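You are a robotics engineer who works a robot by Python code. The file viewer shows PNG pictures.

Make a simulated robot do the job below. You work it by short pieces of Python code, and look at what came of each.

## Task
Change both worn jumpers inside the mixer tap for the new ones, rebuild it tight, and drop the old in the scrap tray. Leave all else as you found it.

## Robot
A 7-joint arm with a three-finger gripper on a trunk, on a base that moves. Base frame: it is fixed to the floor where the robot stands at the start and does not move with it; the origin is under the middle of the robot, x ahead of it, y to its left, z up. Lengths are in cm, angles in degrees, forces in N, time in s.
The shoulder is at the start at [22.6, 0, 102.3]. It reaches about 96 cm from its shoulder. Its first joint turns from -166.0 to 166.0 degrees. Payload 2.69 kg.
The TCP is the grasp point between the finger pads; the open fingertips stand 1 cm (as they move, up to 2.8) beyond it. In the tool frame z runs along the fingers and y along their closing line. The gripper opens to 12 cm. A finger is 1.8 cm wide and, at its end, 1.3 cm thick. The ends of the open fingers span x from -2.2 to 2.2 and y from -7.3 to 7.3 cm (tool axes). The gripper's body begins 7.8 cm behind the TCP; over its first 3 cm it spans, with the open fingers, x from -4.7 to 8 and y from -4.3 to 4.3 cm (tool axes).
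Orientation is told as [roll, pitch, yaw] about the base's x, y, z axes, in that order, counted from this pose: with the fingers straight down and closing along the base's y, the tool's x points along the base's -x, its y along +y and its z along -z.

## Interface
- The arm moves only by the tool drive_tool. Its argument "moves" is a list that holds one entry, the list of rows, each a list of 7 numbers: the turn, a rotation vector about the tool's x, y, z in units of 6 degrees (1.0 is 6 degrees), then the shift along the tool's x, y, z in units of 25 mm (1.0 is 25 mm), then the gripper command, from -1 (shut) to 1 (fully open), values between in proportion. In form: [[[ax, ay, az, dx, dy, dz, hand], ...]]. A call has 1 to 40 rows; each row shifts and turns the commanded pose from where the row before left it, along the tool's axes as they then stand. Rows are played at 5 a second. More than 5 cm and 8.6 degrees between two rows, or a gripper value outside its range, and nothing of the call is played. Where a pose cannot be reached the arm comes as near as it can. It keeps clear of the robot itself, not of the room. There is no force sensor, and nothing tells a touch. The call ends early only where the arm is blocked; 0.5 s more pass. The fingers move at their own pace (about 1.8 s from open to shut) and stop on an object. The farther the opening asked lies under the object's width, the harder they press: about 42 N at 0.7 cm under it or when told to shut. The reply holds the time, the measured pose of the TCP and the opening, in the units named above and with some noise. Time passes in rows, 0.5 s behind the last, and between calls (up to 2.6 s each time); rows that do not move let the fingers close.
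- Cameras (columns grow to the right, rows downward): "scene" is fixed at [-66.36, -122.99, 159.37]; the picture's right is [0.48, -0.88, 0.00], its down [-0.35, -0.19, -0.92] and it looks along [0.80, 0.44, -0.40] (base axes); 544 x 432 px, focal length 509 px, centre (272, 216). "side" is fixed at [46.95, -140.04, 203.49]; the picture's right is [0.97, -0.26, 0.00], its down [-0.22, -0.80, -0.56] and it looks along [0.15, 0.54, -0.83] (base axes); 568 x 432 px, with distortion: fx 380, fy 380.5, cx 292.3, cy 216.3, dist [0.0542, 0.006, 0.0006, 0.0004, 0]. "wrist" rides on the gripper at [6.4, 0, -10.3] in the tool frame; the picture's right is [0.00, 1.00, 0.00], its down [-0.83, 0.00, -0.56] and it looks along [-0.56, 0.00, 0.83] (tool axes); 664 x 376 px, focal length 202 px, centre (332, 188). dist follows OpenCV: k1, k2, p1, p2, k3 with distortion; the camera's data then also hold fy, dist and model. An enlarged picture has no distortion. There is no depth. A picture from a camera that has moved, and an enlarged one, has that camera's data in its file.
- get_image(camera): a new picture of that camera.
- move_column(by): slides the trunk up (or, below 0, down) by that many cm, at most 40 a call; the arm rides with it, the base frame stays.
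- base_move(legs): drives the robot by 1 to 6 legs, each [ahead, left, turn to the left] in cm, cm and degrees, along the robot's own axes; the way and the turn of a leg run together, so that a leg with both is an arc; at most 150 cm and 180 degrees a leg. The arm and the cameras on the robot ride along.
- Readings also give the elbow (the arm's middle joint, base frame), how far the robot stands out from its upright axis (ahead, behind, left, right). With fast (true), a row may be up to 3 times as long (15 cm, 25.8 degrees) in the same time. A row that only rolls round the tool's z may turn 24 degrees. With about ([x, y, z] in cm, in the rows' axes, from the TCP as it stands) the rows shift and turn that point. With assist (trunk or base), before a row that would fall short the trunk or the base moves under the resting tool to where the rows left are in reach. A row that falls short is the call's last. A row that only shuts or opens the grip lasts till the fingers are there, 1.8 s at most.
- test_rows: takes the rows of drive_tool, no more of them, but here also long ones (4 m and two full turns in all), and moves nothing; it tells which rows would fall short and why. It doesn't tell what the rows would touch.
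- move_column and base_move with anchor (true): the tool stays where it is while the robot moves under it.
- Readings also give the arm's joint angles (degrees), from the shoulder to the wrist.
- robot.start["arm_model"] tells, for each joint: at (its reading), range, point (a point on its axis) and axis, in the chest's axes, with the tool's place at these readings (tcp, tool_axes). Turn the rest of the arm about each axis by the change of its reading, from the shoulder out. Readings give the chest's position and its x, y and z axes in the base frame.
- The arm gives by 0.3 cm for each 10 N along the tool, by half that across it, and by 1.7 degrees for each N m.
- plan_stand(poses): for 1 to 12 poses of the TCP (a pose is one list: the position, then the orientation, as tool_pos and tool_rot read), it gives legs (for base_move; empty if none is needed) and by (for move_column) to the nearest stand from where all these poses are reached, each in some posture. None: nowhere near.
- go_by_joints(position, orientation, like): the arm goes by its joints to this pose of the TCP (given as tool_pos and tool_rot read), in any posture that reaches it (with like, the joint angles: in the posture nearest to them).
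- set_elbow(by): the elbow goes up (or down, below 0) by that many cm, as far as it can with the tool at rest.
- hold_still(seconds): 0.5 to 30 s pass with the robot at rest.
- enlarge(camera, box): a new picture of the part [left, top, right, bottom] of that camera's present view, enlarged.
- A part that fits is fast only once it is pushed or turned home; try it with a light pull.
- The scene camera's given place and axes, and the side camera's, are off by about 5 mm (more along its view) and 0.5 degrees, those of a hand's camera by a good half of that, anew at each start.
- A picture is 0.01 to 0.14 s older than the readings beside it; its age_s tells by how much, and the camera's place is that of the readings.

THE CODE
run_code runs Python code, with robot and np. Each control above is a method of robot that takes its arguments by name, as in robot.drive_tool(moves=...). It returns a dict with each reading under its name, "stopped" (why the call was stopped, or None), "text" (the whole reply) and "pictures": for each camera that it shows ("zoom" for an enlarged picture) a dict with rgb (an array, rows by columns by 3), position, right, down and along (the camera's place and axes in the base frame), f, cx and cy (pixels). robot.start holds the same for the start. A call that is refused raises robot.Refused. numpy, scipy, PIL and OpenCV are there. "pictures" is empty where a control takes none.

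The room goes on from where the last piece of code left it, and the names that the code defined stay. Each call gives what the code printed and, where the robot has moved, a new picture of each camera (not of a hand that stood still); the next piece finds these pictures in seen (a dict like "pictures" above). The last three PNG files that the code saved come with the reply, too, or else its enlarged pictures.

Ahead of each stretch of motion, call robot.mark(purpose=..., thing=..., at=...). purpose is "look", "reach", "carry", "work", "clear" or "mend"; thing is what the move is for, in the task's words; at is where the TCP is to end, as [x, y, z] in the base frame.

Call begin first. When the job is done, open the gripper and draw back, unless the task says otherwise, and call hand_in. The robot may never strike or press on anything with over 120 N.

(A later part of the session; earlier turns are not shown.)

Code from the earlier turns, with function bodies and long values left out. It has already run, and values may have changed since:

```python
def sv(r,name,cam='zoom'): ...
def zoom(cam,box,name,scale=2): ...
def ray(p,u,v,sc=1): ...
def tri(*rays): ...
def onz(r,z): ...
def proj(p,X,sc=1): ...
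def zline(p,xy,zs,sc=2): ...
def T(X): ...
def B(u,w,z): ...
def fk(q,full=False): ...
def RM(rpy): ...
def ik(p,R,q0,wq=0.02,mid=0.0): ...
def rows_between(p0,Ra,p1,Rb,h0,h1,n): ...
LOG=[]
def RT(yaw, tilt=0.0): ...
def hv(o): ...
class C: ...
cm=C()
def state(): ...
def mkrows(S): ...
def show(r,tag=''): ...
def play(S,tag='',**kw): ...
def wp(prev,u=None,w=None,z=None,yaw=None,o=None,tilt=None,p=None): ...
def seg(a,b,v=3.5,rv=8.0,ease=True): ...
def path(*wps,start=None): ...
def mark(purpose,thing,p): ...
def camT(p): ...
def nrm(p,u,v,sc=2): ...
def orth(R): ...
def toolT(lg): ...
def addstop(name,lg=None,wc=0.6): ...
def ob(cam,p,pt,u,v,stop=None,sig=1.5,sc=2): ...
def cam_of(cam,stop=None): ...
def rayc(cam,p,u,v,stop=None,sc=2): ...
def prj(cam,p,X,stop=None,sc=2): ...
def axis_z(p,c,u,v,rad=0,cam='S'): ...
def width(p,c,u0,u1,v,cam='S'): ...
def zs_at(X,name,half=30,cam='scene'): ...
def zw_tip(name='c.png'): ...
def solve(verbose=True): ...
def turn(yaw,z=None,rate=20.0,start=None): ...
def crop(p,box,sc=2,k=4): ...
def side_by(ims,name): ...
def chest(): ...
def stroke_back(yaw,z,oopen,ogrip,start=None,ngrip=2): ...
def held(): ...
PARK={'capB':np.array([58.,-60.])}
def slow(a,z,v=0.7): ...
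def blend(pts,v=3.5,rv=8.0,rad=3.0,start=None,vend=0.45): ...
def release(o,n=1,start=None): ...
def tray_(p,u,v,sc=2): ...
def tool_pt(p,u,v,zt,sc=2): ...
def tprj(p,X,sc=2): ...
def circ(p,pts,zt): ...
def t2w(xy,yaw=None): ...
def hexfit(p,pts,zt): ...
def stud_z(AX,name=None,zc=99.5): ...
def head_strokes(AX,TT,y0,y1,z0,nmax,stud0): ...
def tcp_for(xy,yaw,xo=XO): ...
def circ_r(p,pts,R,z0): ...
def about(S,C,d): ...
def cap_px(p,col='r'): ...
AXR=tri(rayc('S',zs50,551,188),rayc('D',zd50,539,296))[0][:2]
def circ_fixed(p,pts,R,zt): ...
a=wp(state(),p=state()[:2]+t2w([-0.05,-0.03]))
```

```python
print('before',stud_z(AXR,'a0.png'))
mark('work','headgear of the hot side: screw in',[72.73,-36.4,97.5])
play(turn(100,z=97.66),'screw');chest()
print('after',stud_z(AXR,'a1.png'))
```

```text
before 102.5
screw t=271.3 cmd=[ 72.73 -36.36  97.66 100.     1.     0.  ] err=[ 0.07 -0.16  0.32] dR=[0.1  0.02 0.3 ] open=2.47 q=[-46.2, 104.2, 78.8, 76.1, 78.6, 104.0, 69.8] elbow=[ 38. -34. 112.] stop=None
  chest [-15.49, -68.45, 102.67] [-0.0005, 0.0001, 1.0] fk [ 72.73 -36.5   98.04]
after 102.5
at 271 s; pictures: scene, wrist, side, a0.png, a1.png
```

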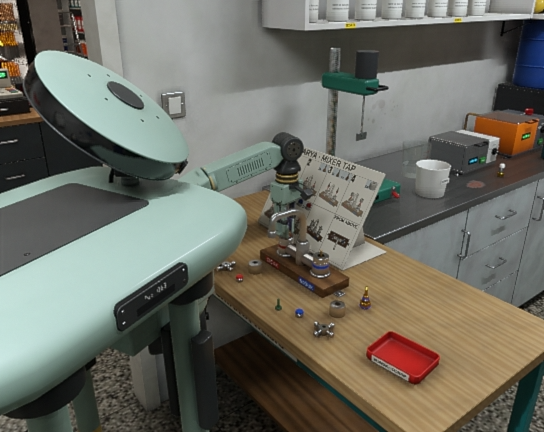

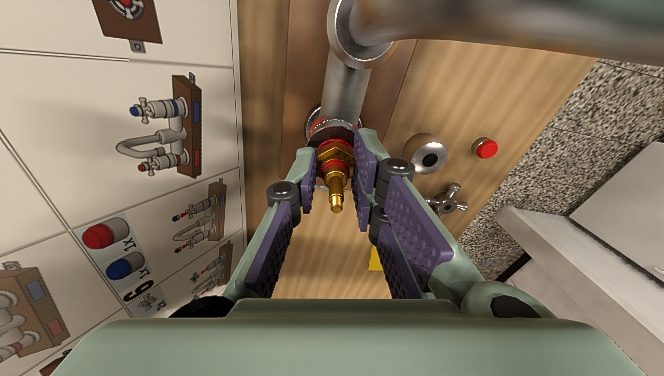

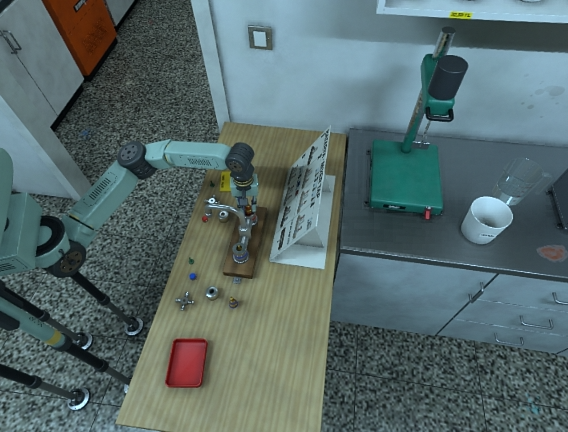

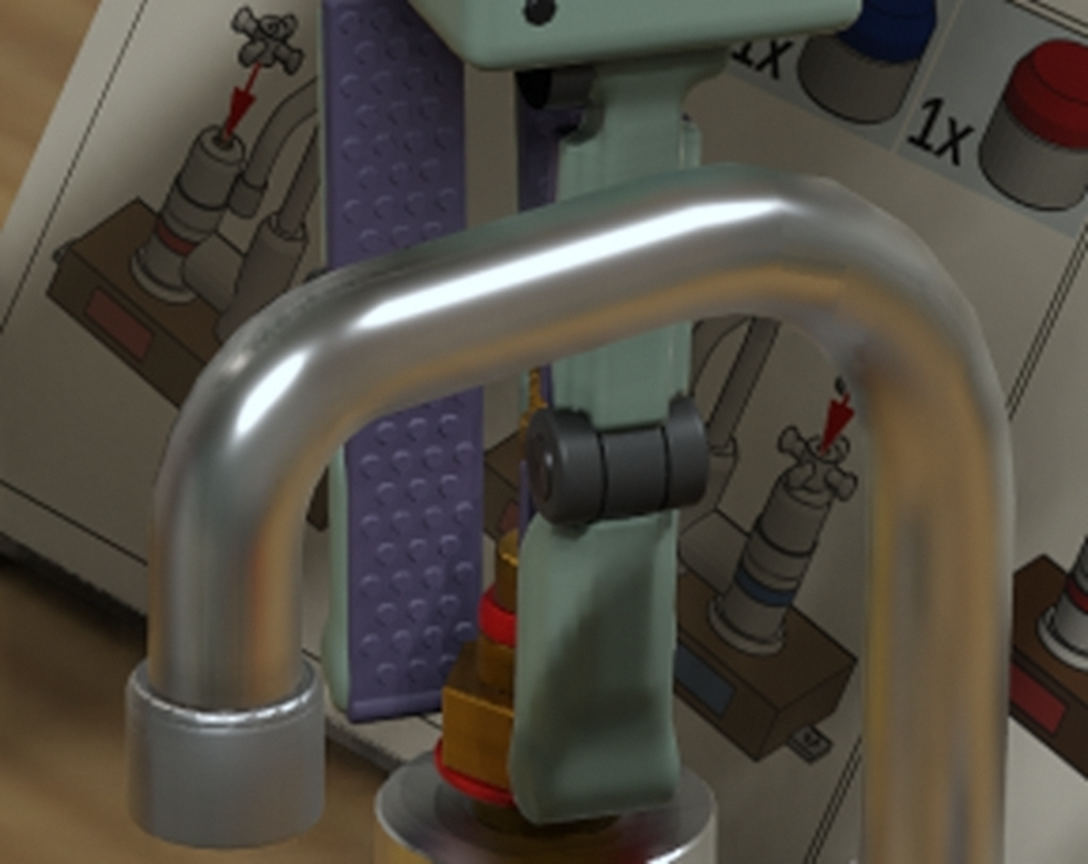

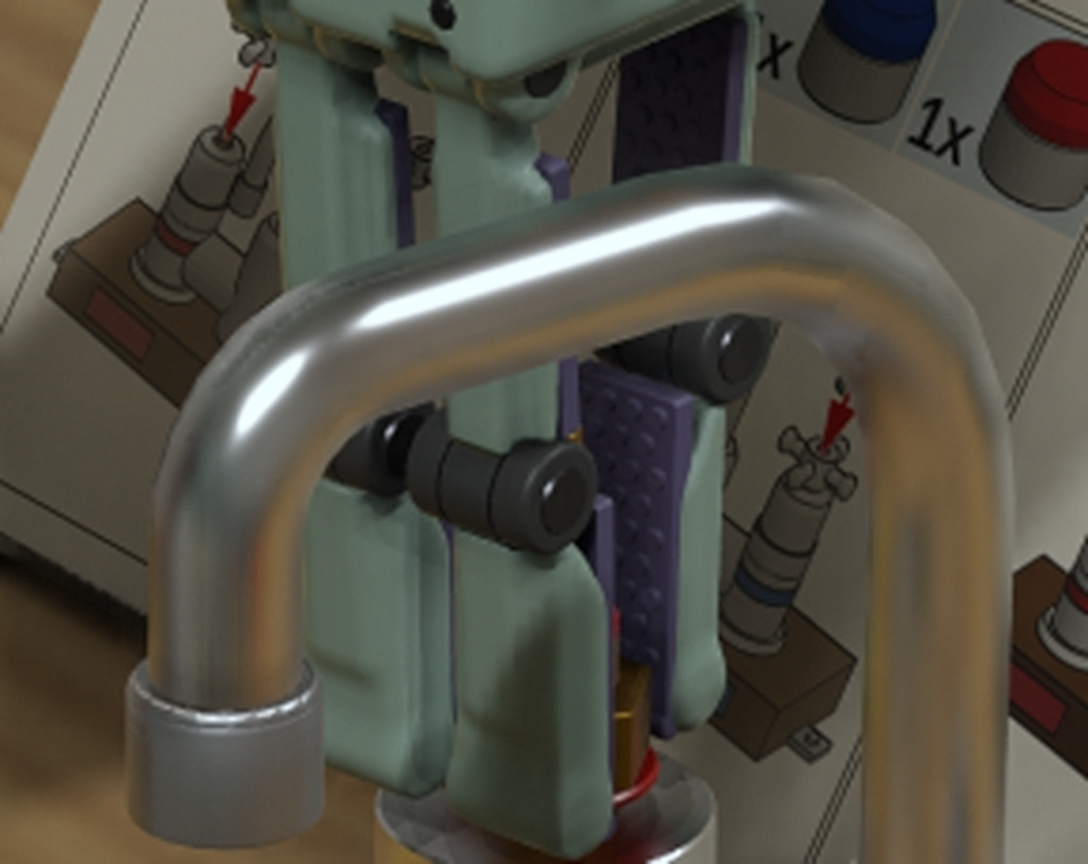

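```python
a=wp(state(),u=72.72,w=-36.44)
S=stroke_back(340,97.93,3.5,1.0,start=a)
S+=turn(100,z=97.70,start=S[-1])
play(S,'stroke');chest()
p1=zoom('wrist',[272,110,412,200],'a0.png')
S=stroke_back(340,97.81,3.5,1.0)
S+=turn(100,z=97.60,start=S[-1])
play(S,'stroke');chest()
p2=zoom('wrist',[272,110,412,200],'a1.png')
zs_at([*AXR,97],'a2.png',half=24)
```

```text
stroke t=278.5 cmd=[ 72.72 -36.44  97.7  100.     1.     0.  ] err=[0.02 0.1  0.14] dR=[ 0.1   0.02 -0.  ] open=2.47 q=[-46.3, 105.2, 79.8, 75.9, 77.4, 103.3, 70.3] elbow=[ 38. -34. 113.] stop=None
  chest [-15.38, -68.35, 102.26] [-0.0001, 0.0, 1.0] fk [ 72.79 -36.37  97.79]
stroke t=285.6 cmd=[ 72.72 -36.44  97.6  100.     1.     0.  ] err=[0.07 0.   0.21] dR=[ 0.1   0.02 -0.  ] open=2.47 q=[-46.2, 104.2, 79.1, 76.1, 78.5, 103.9, 70.1] elbow=[ 38. -34. 112.] stop=None
  chest [-15.31, -68.36, 102.66] [-0.0001, 0.0, 1.0] fk [ 72.83 -36.32  97.82]
at 286 s; pictures: scene, wrist, side, a0.png, a1.png, a2.png
```

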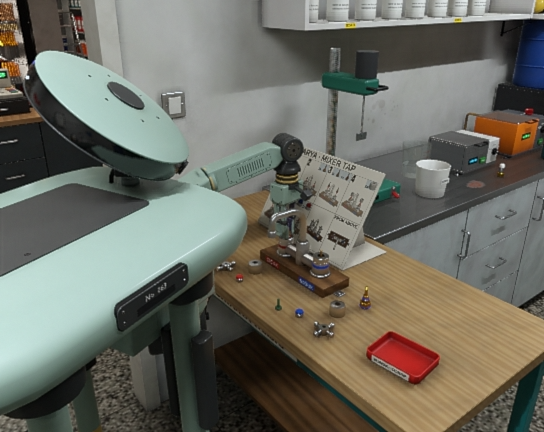

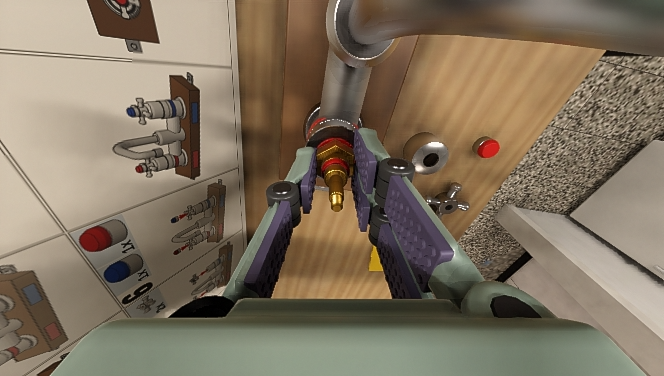

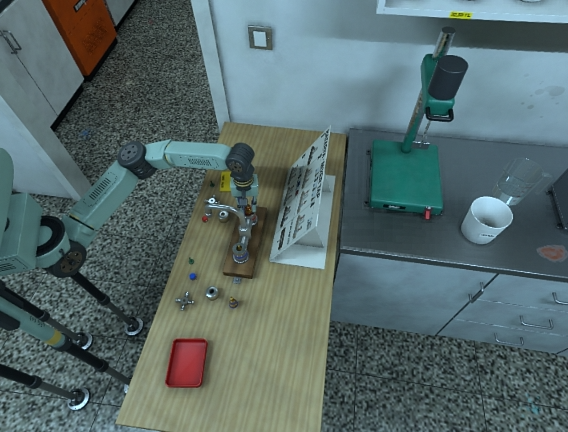

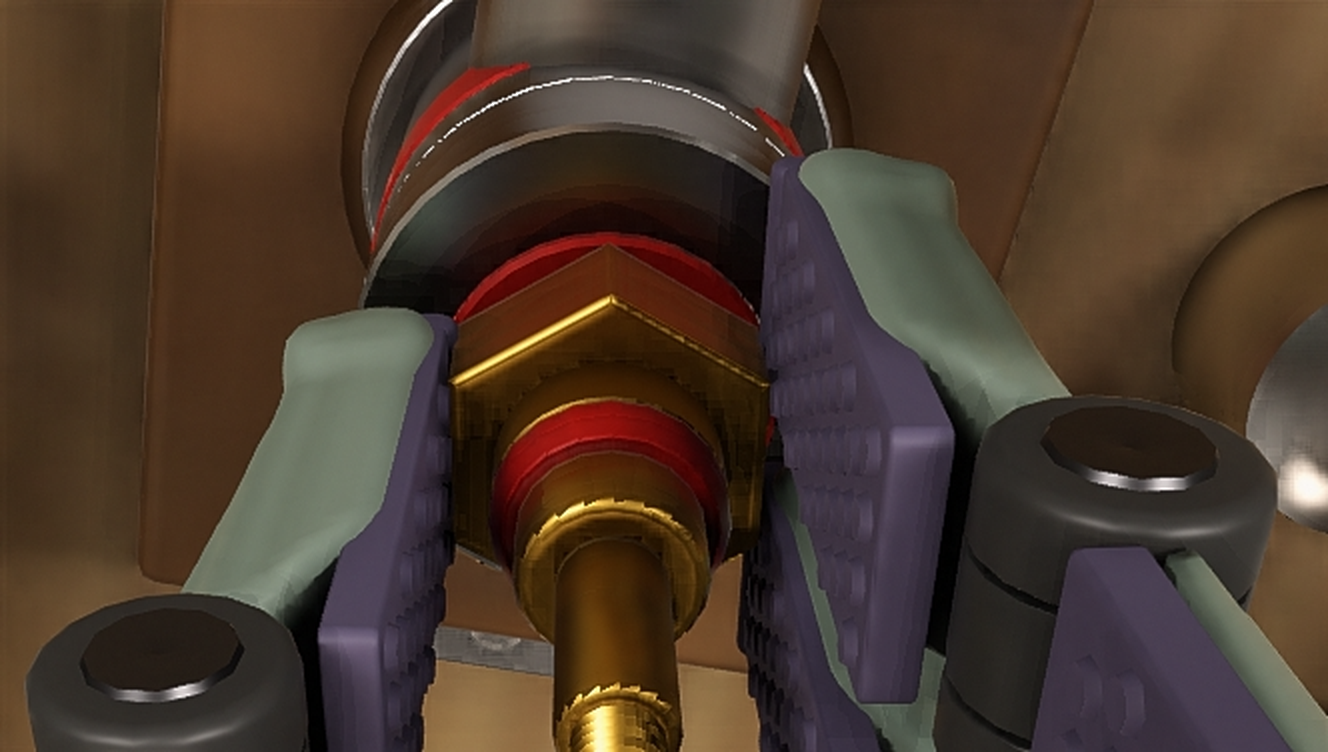

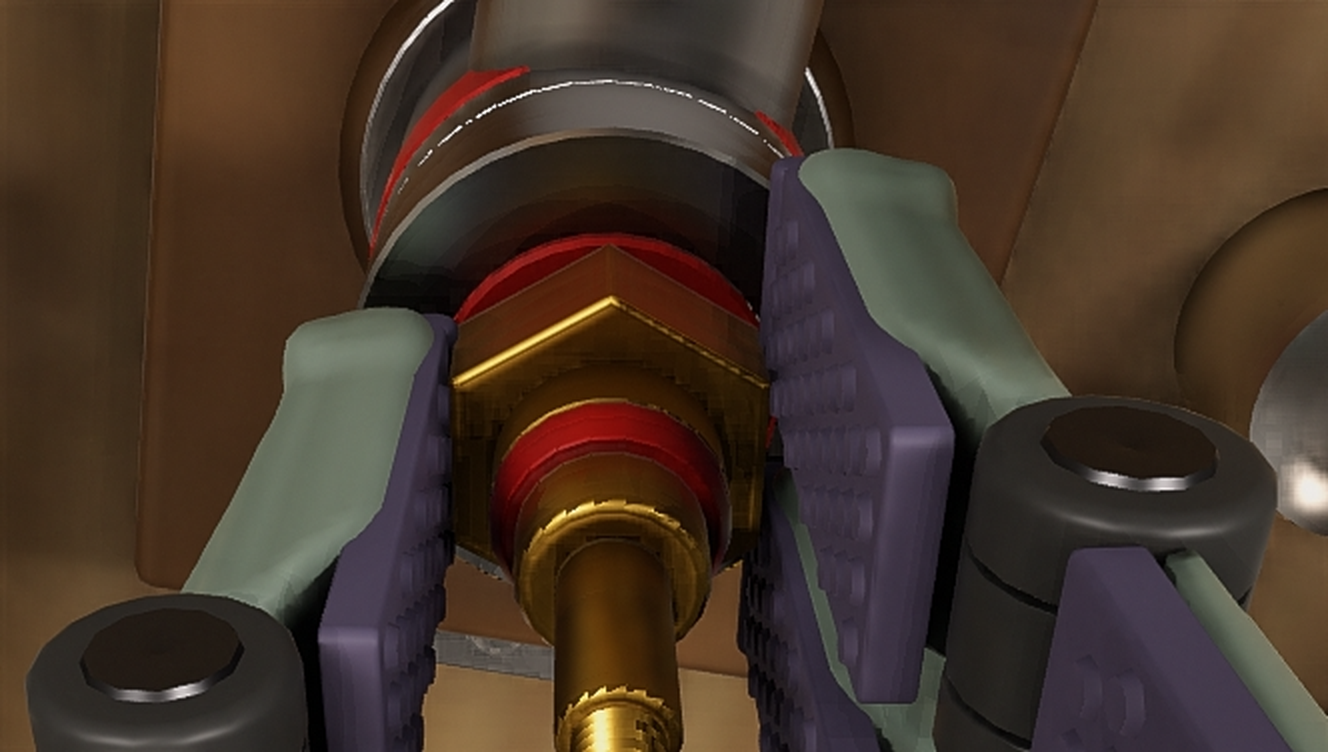

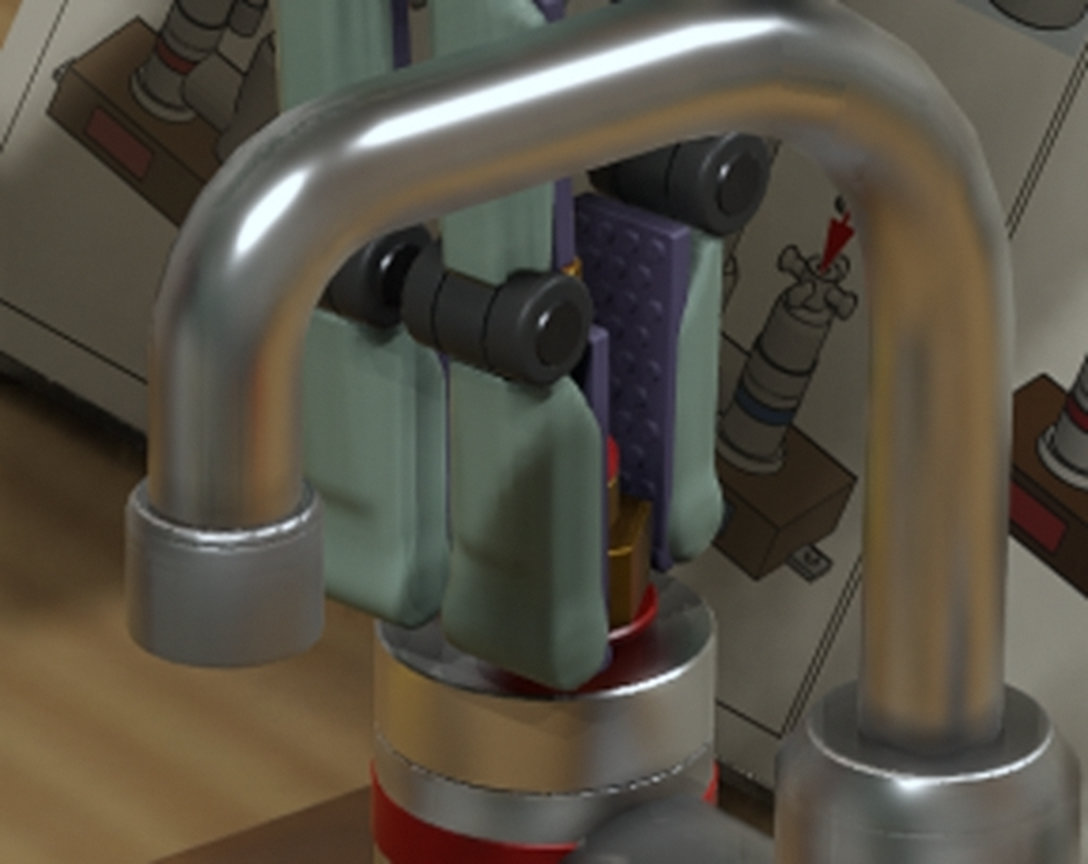

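```python
S=stroke_back(340,97.69,3.5,1.0)
S+=turn(240,z=97.60,start=S[-1])
play(S,'stroke');chest()
print('stud',stud_z(AXR,'a0.png'))
zs_at([*AXR,97],'a2.png',half=24)
import os
print([f for f in os.listdir('.') if f.startswith('zs5')])
```

```text
stroke t=292.1 cmd=[ 72.72 -36.44  97.6  240.     1.     0.  ] err=[0.1  0.01 0.15] dR=[-0.1  -0.17  0.  ] open=2.47 q=[-47.0, 108.3, 84.0, 76.3, 73.4, 99.7, -68.9] elbow=[ 37. -34. 114.] stop=None
  chest [-15.38, -68.44, 102.43] [-0.0001, 0.0, 1.0] fk [ 72.81 -36.46  97.7 ]
stud 100.74
[]
at 292 s; pictures: scene, wrist, side, a0.png, a2.png
```

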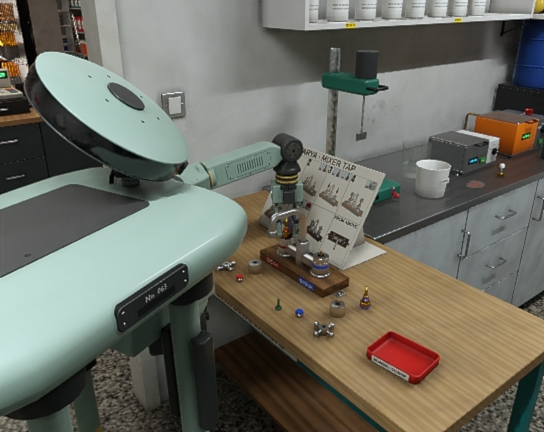

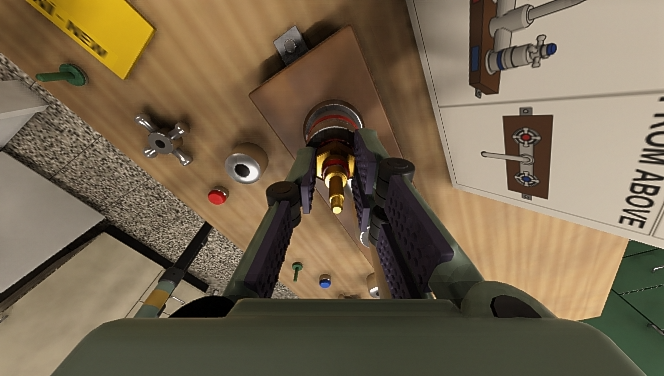

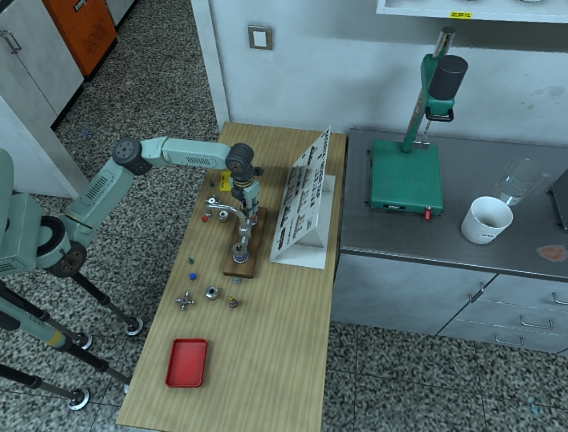

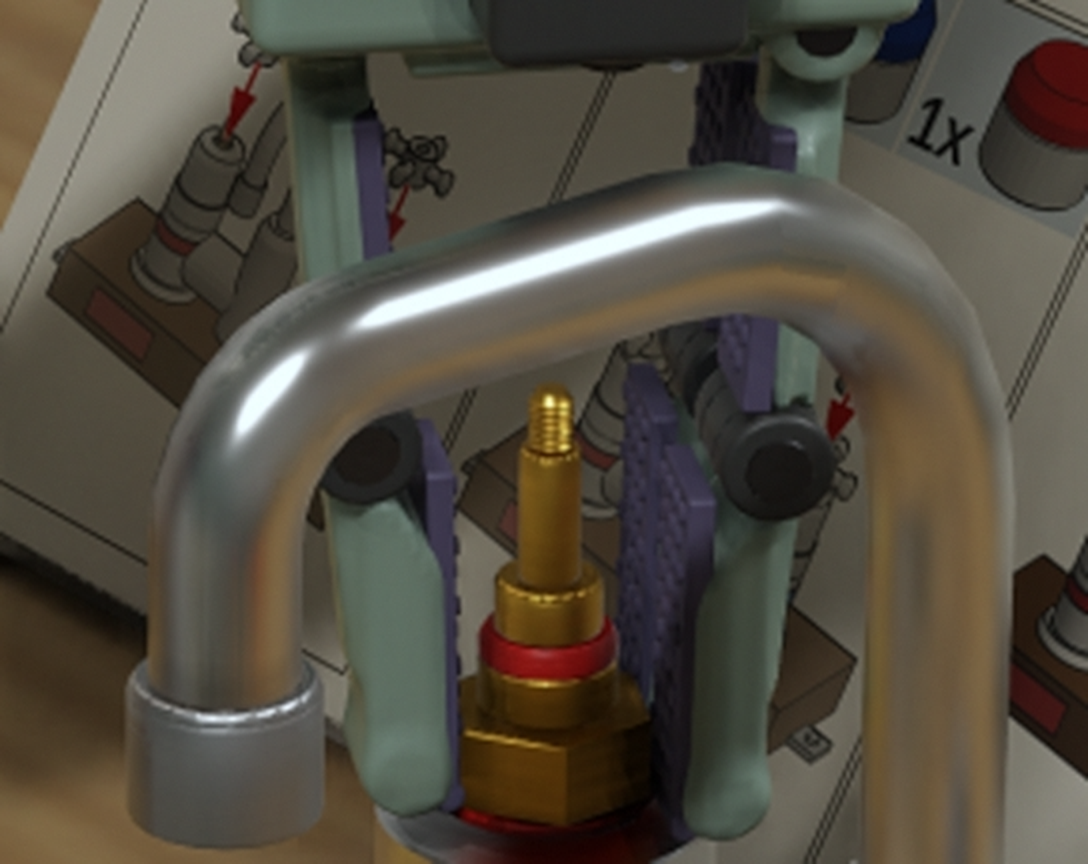

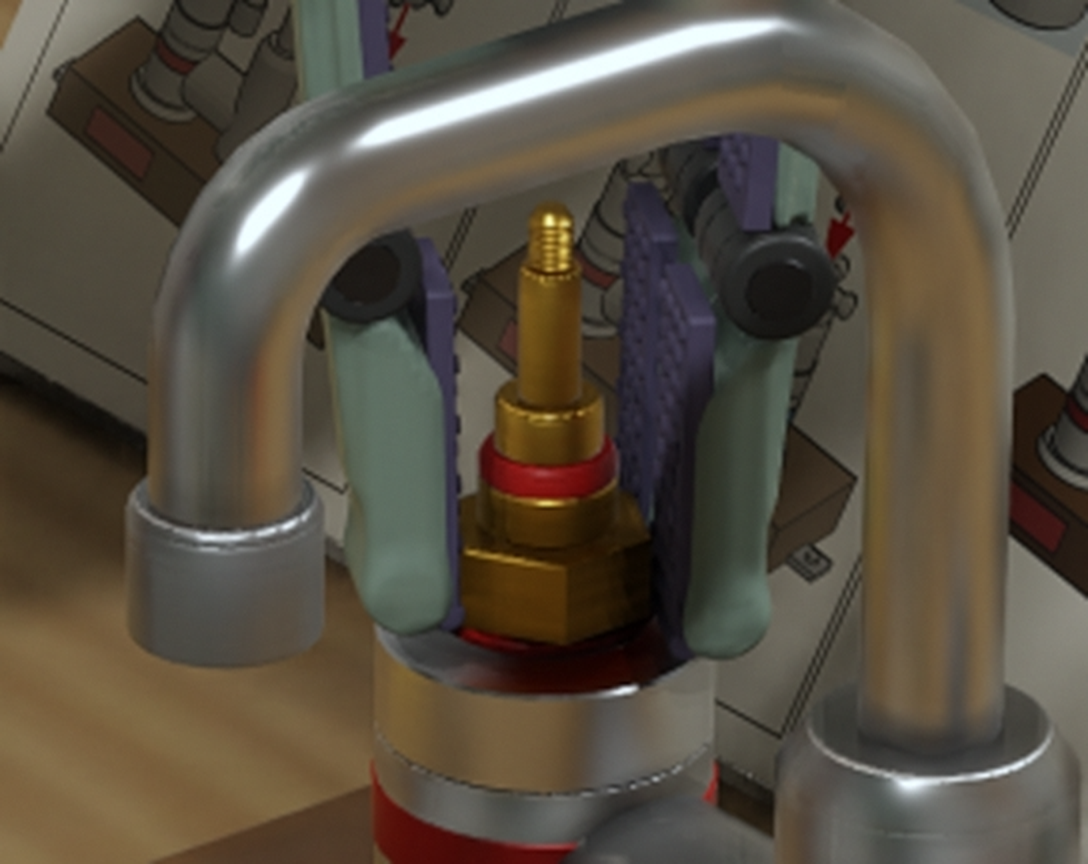

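```python
S=turn(100,z=97.52)
play(S,'stroke');chest()
S=stroke_back(340,97.57,3.5,1.0)
S+=turn(255,z=97.50,start=S[-1])
play(S,'stroke');chest()
print('stud',stud_z(AXR,'a0.png'))
p1=zoom('wrist',[272,110,412,200],'a1.png')
```

```text
stroke t=294.0 cmd=[ 72.72 -36.44  97.52 100.     1.     0.  ] err=[0.12 0.02 0.  ] dR=[0.06 0.21 0.1 ] open=2.47 q=[-46.1, 103.6, 78.7, 76.1, 79.1, 104.2, 69.9] elbow=[ 38. -34. 112.] stop=None
  chest [-15.42, -68.34, 102.6] [-0.0004, 0.0001, 1.0] fk [ 72.75 -36.32  97.56]
stroke t=300.1 cmd=[ 72.72 -36.44  97.5  255.     1.     0.  ] err=[ 0.12  0.08 -0.03] dR=[ 0.1  -0.03  0.2 ] open=2.47 q=[-47.1, 110.3, 86.6, 76.2, 71.0, 97.8, -83.5] elbow=[ 37. -35. 115.] stop=None
  chest [-15.28, -68.4, 102.32] [-0.0001, 0.0001, 1.0] fk [ 72.9  -36.33  97.54]
stud 100.62
at 300 s; pictures: scene, wrist, side, a0.png, a1.png
```

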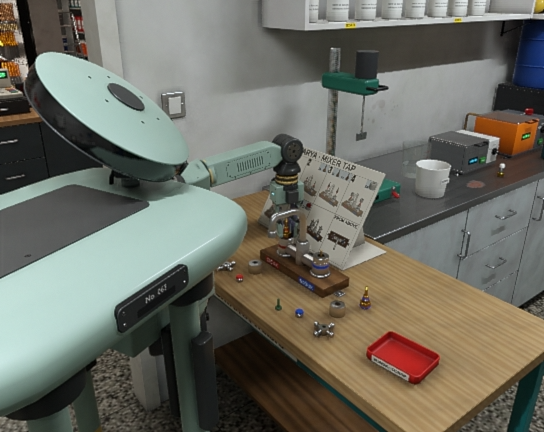

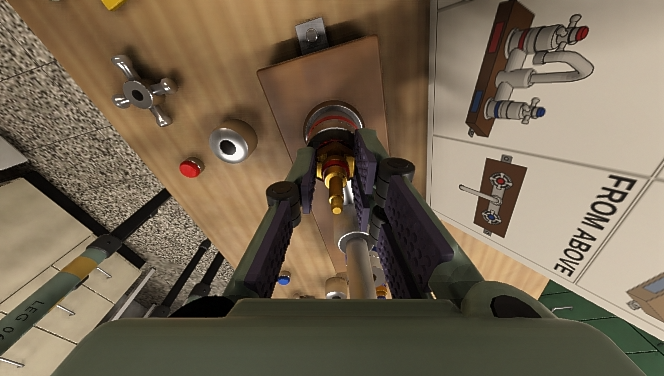

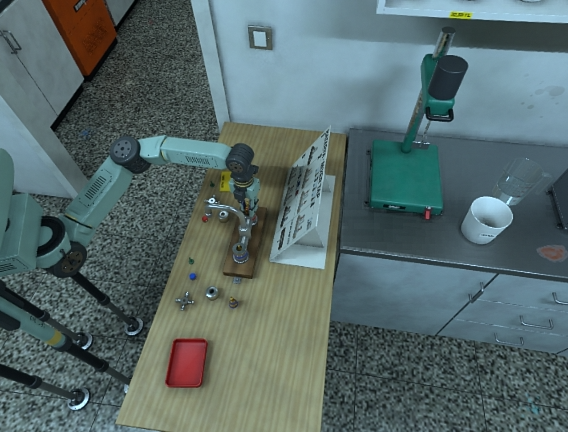

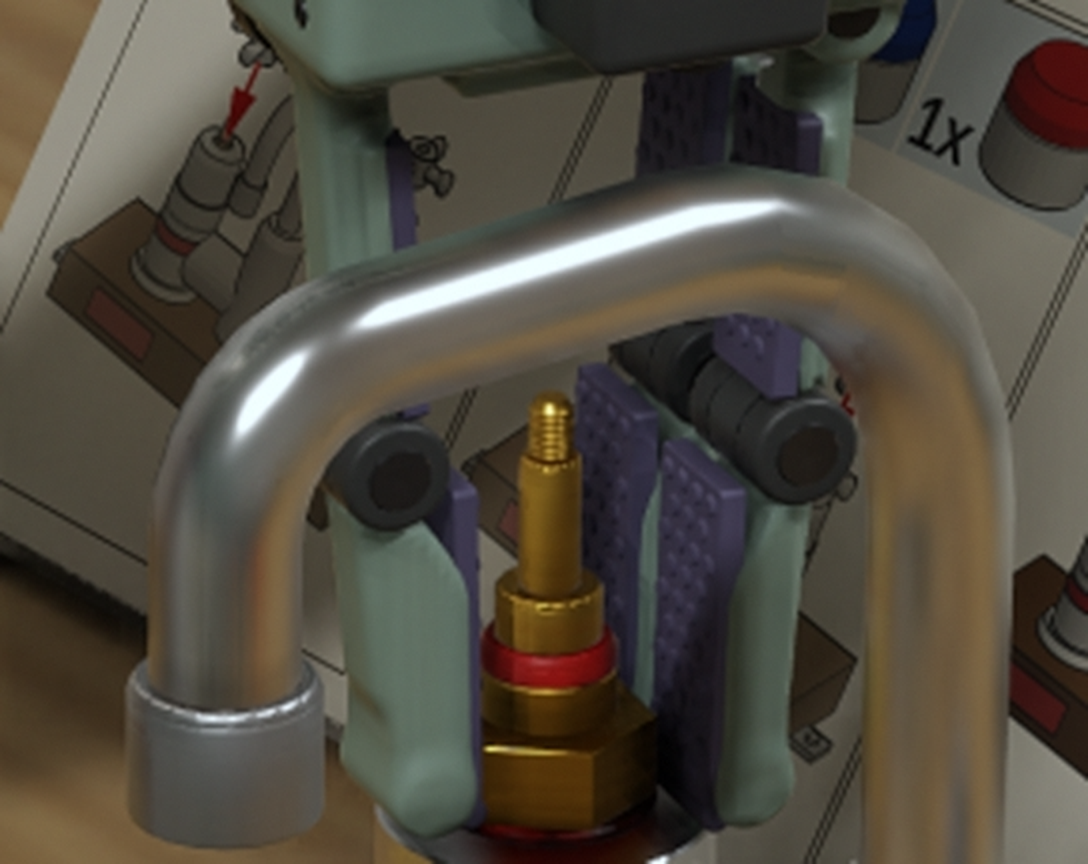

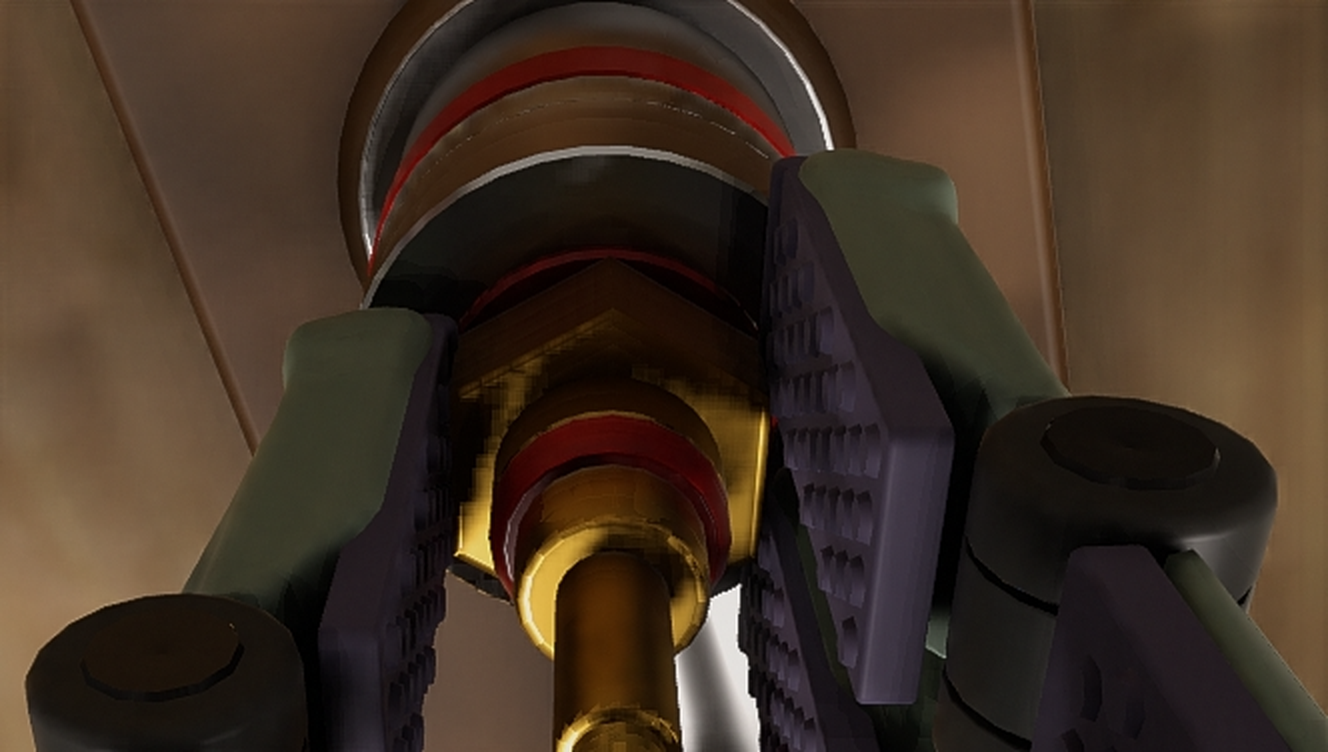

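```python
def snug(step,ymin,o0,thr=0.75,dz=0.0):
    while cm.yaw-step>=ymin-1e-6:
        play(turn(cm.yaw-step,z=cm.p[2]+dz,rate=8),'snug')
        l=LOG[-1]
        if l['dR'][2]>thr or l['o']>o0+0.06: return True
    return False
print(snug(12,183,2.47))
print('stud',stud_z(AXR,'a0.png'))
p1=zoom('wrist',[272,110,412,200],'a1.png')
```

```text
snug t=301.2 cmd=[ 72.72 -36.44  97.5  243.     1.     0.  ] err=[0.11 0.05 0.04] dR=[ 0.09 -0.05  0.2 ] open=2.47 q=[-47.1, 109.6, 85.7, 76.3, 71.8, 98.4, -71.7] elbow=[ 37. -34. 115.] stop=None
snug t=302.0 cmd=[ 72.72 -36.44  97.5  231.     1.     0.  ] err=[0.11 0.05 0.04] dR=[-0.14 -0.02  0.5 ] open=2.47 q=[-47.1, 108.9, 84.9, 76.3, 72.6, 99.0, -60.2] elbow=[ 37. -34. 114.] stop=None
snug t=302.7 cmd=[ 72.72 -36.44  97.5  219.     1.     0.  ] err=[0.12 0.05 0.03] dR=[-0.08 -0.06  1.  ] open=2.47 q=[-47.0, 108.3, 84.1, 76.3, 73.4, 99.7, -48.8] elbow=[ 37. -34. 114.] stop=None
True
stud 100.61
at 303 s; pictures: scene, wrist, side, a0.png, a1.png
```

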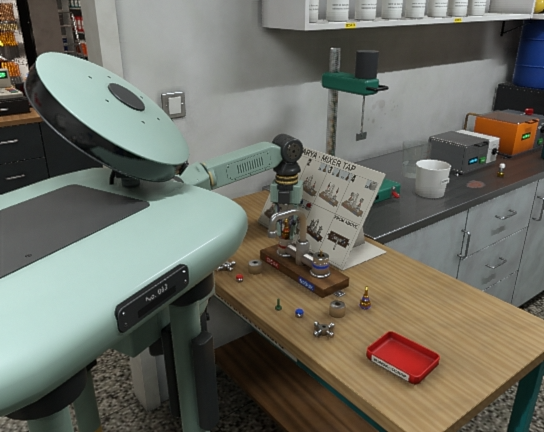

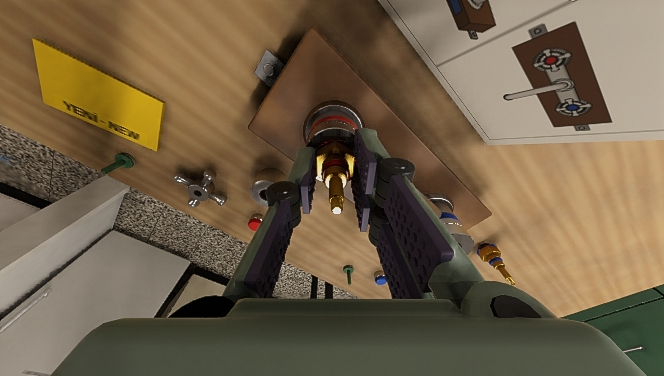

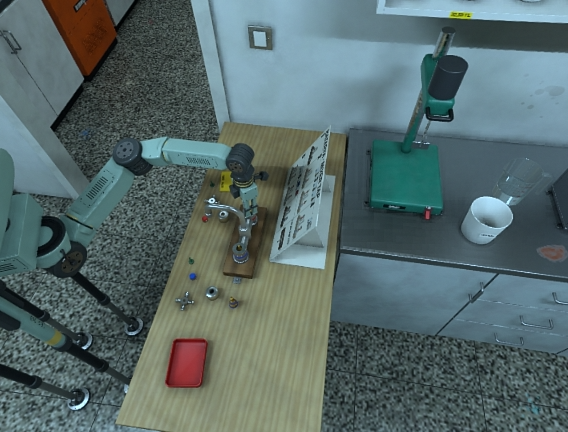

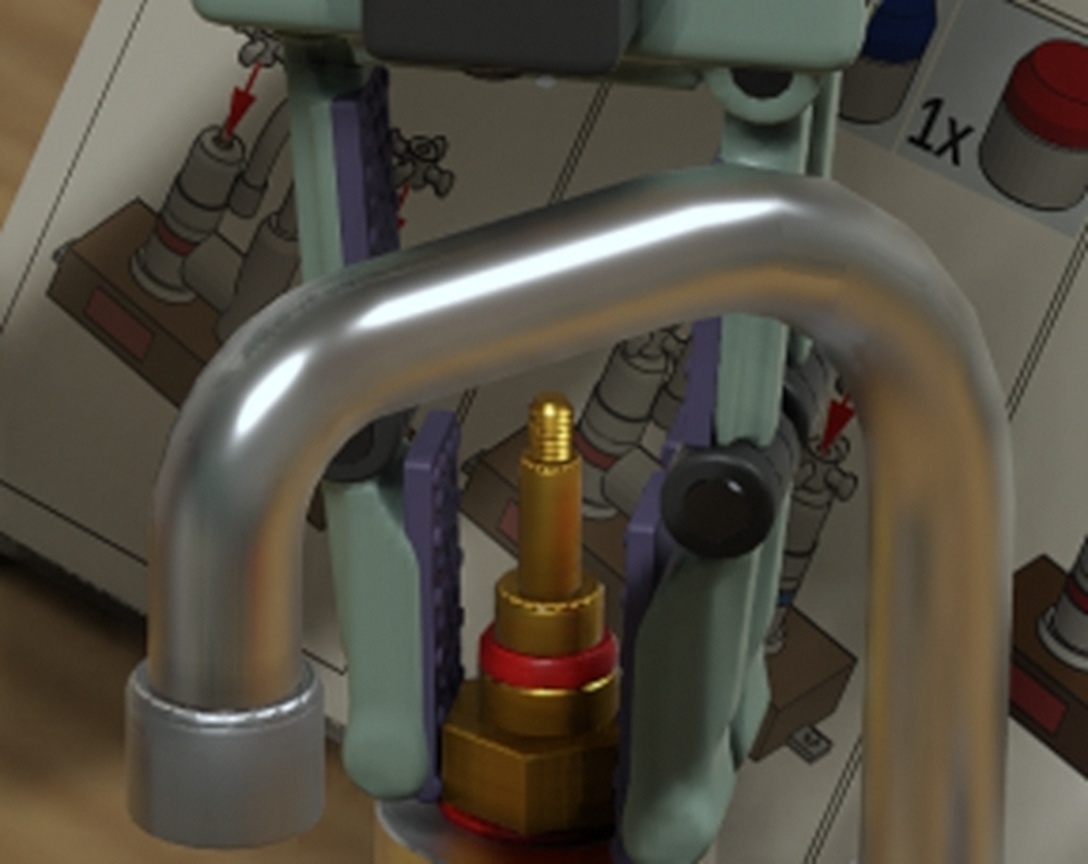

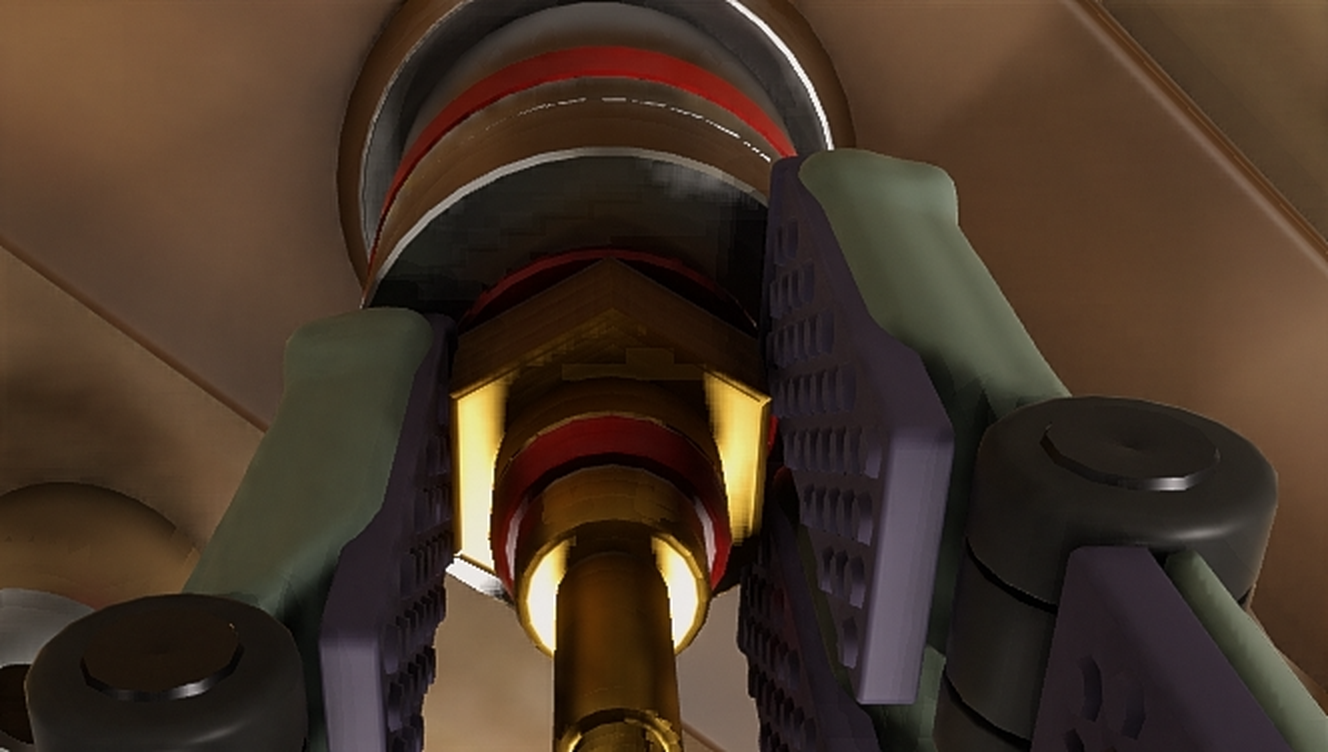

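```python
play(turn(215,rate=4),'nip');chest()
print('stud',stud_z(AXR,'a0.png'))
p1=zoom('wrist',[272,110,412,200],'a1.png')
```

```text
nip t=303.2 cmd=[ 72.72 -36.44  97.5  215.     1.     0.  ] err=[0.09 0.02 0.04] dR=[-0.18 -0.26  1.9 ] open=2.51 q=[-47.2, 108.1, 83.7, 76.5, 73.5, 99.7, -45.9] elbow=[ 37. -34. 114.] stop=None
  chest [-15.34, -68.45, 102.29] [0.0006, -0.0001, 1.0] fk [ 72.79 -36.45  97.51]
stud 100.61
at 303 s; pictures: scene, wrist, side, a0.png, a1.png
```

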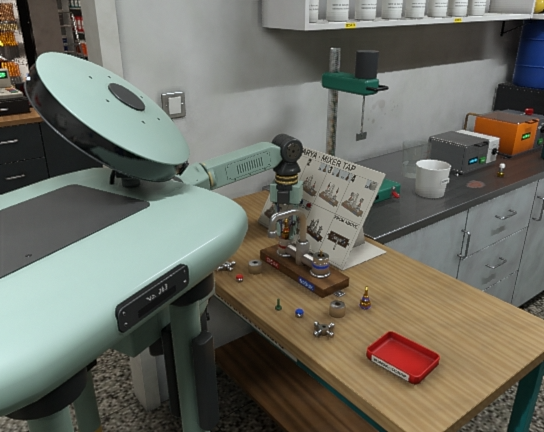

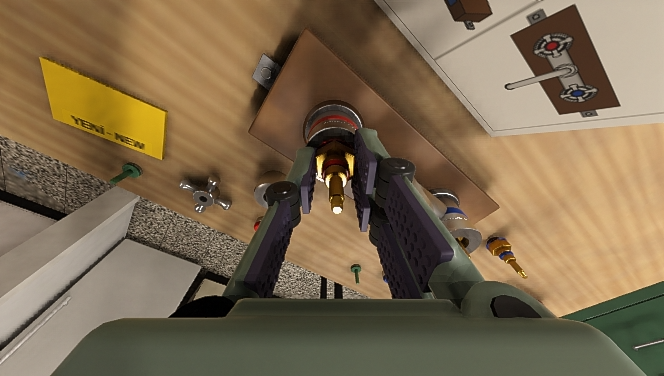

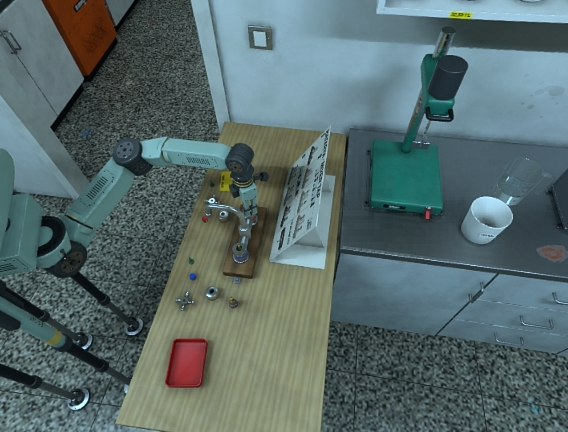

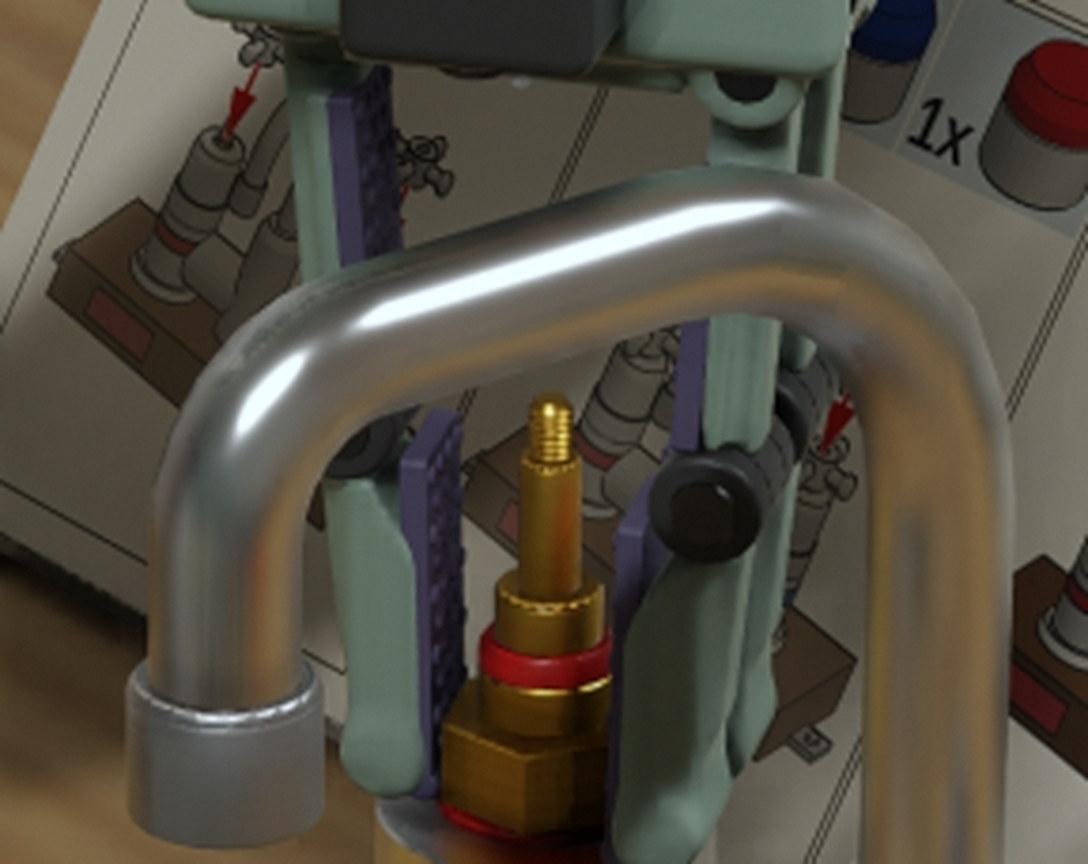

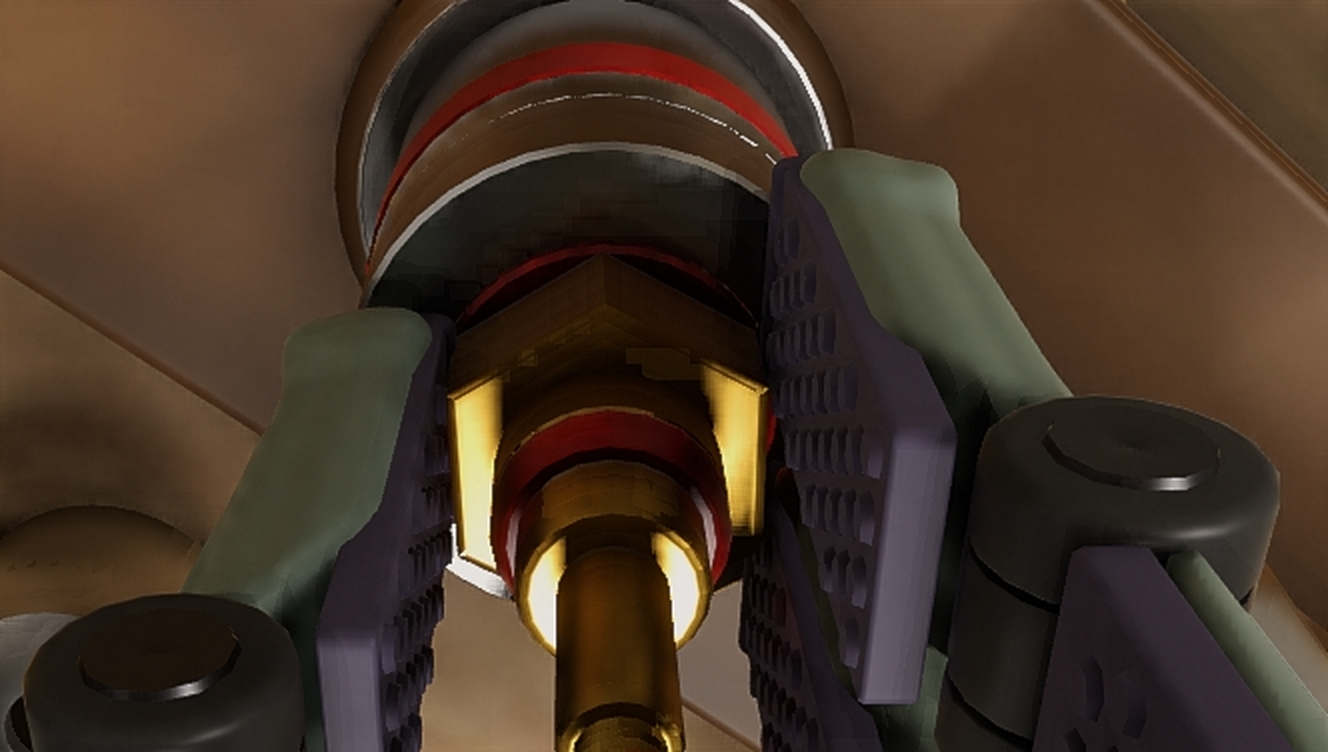

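```python
mark('clear','headgear of the hot side',[72.72,-36.44,108])
play(release(3.6,2),'open')
mark('reach','headgear of the cold side',[73.55,-67.45,89.6])
S=blend([dict(z=111.4),dict(u=73.0,w=-51.0,z=111.4,yaw=228),dict(u=73.55,w=-67.45,z=99.5,yaw=240),dict(z=89.6)],v=3.6,rad=3.0)
print(np.array(S).round(1)[:,:4])
print(robot.test_rows(moves=[mkrows(S)])['text'][:300])
play(S,'head_pre')
p1=zoom('wrist',[272,110,412,200],'a1.png')
zs_at([73.6,-67.4,89.5],'a2.png',half=24)
print('stud',stud_z(AXR,'a0.png'))
```

```text
open t=304.5 cmd=[ 72.72 -36.44  97.5  215.     3.6    0.  ] err=[-0.06  0.11  0.14] dR=[-0.02 -0.14  0.3 ] open=3.62 q=[-47.2, 108.0, 83.6, 76.4, 73.6, 99.9, -44.2] elbow=[ 37. -34. 114.] stop=None
[[ 72.7 -36.4  99.1 215. ]
 [ 72.7 -36.4 102.7 215. ]
 [ 72.7 -36.4 106.3 215. ]
 [ 72.7 -36.7 109.8 215.2]
 [ 72.8 -39.6 111.4 217.8]
 [ 72.8 -43.2 111.4 221. ]
 [ 72.9 -46.8 111.4 224.2]
 [ 73.  -50.3 111.1 227.3]
 [ 73.1 -53.5 109.6 229.8]
 [ 73.2 -56.4 107.5 232. ]
 [ 73.3 -59.3 105.4 234.1]
 [ 73.4 -62.2 103.3 236.2]
 [ 73.5 -65.1 101.2 238.3]
 [ 73.5 -67.2  98.3 239.8]
 [ 73.6 -67.4  94.8 240. ]
 [ 73.6 -67.4  91.2 240. ]
 [ 73.6 -67.4  89.6 240. ]]
every row is in reach
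head_pre t=308.4 cmd=[ 73.55 -67.45  89.6  240.     3.6    0.  ] err=[0.37 0.32 0.29] dR=[-0.1  -0.17  0.  ] open=3.62 q=[-25.2, 108.4, 90.1, 97.8, 71.9, 87.3, -109.4] elbow=[ 48. -42. 114.] stop=None
stud 100.59
at 308 s; pictures: scene, wrist, side, a1.png, a2.png, a0.png
```

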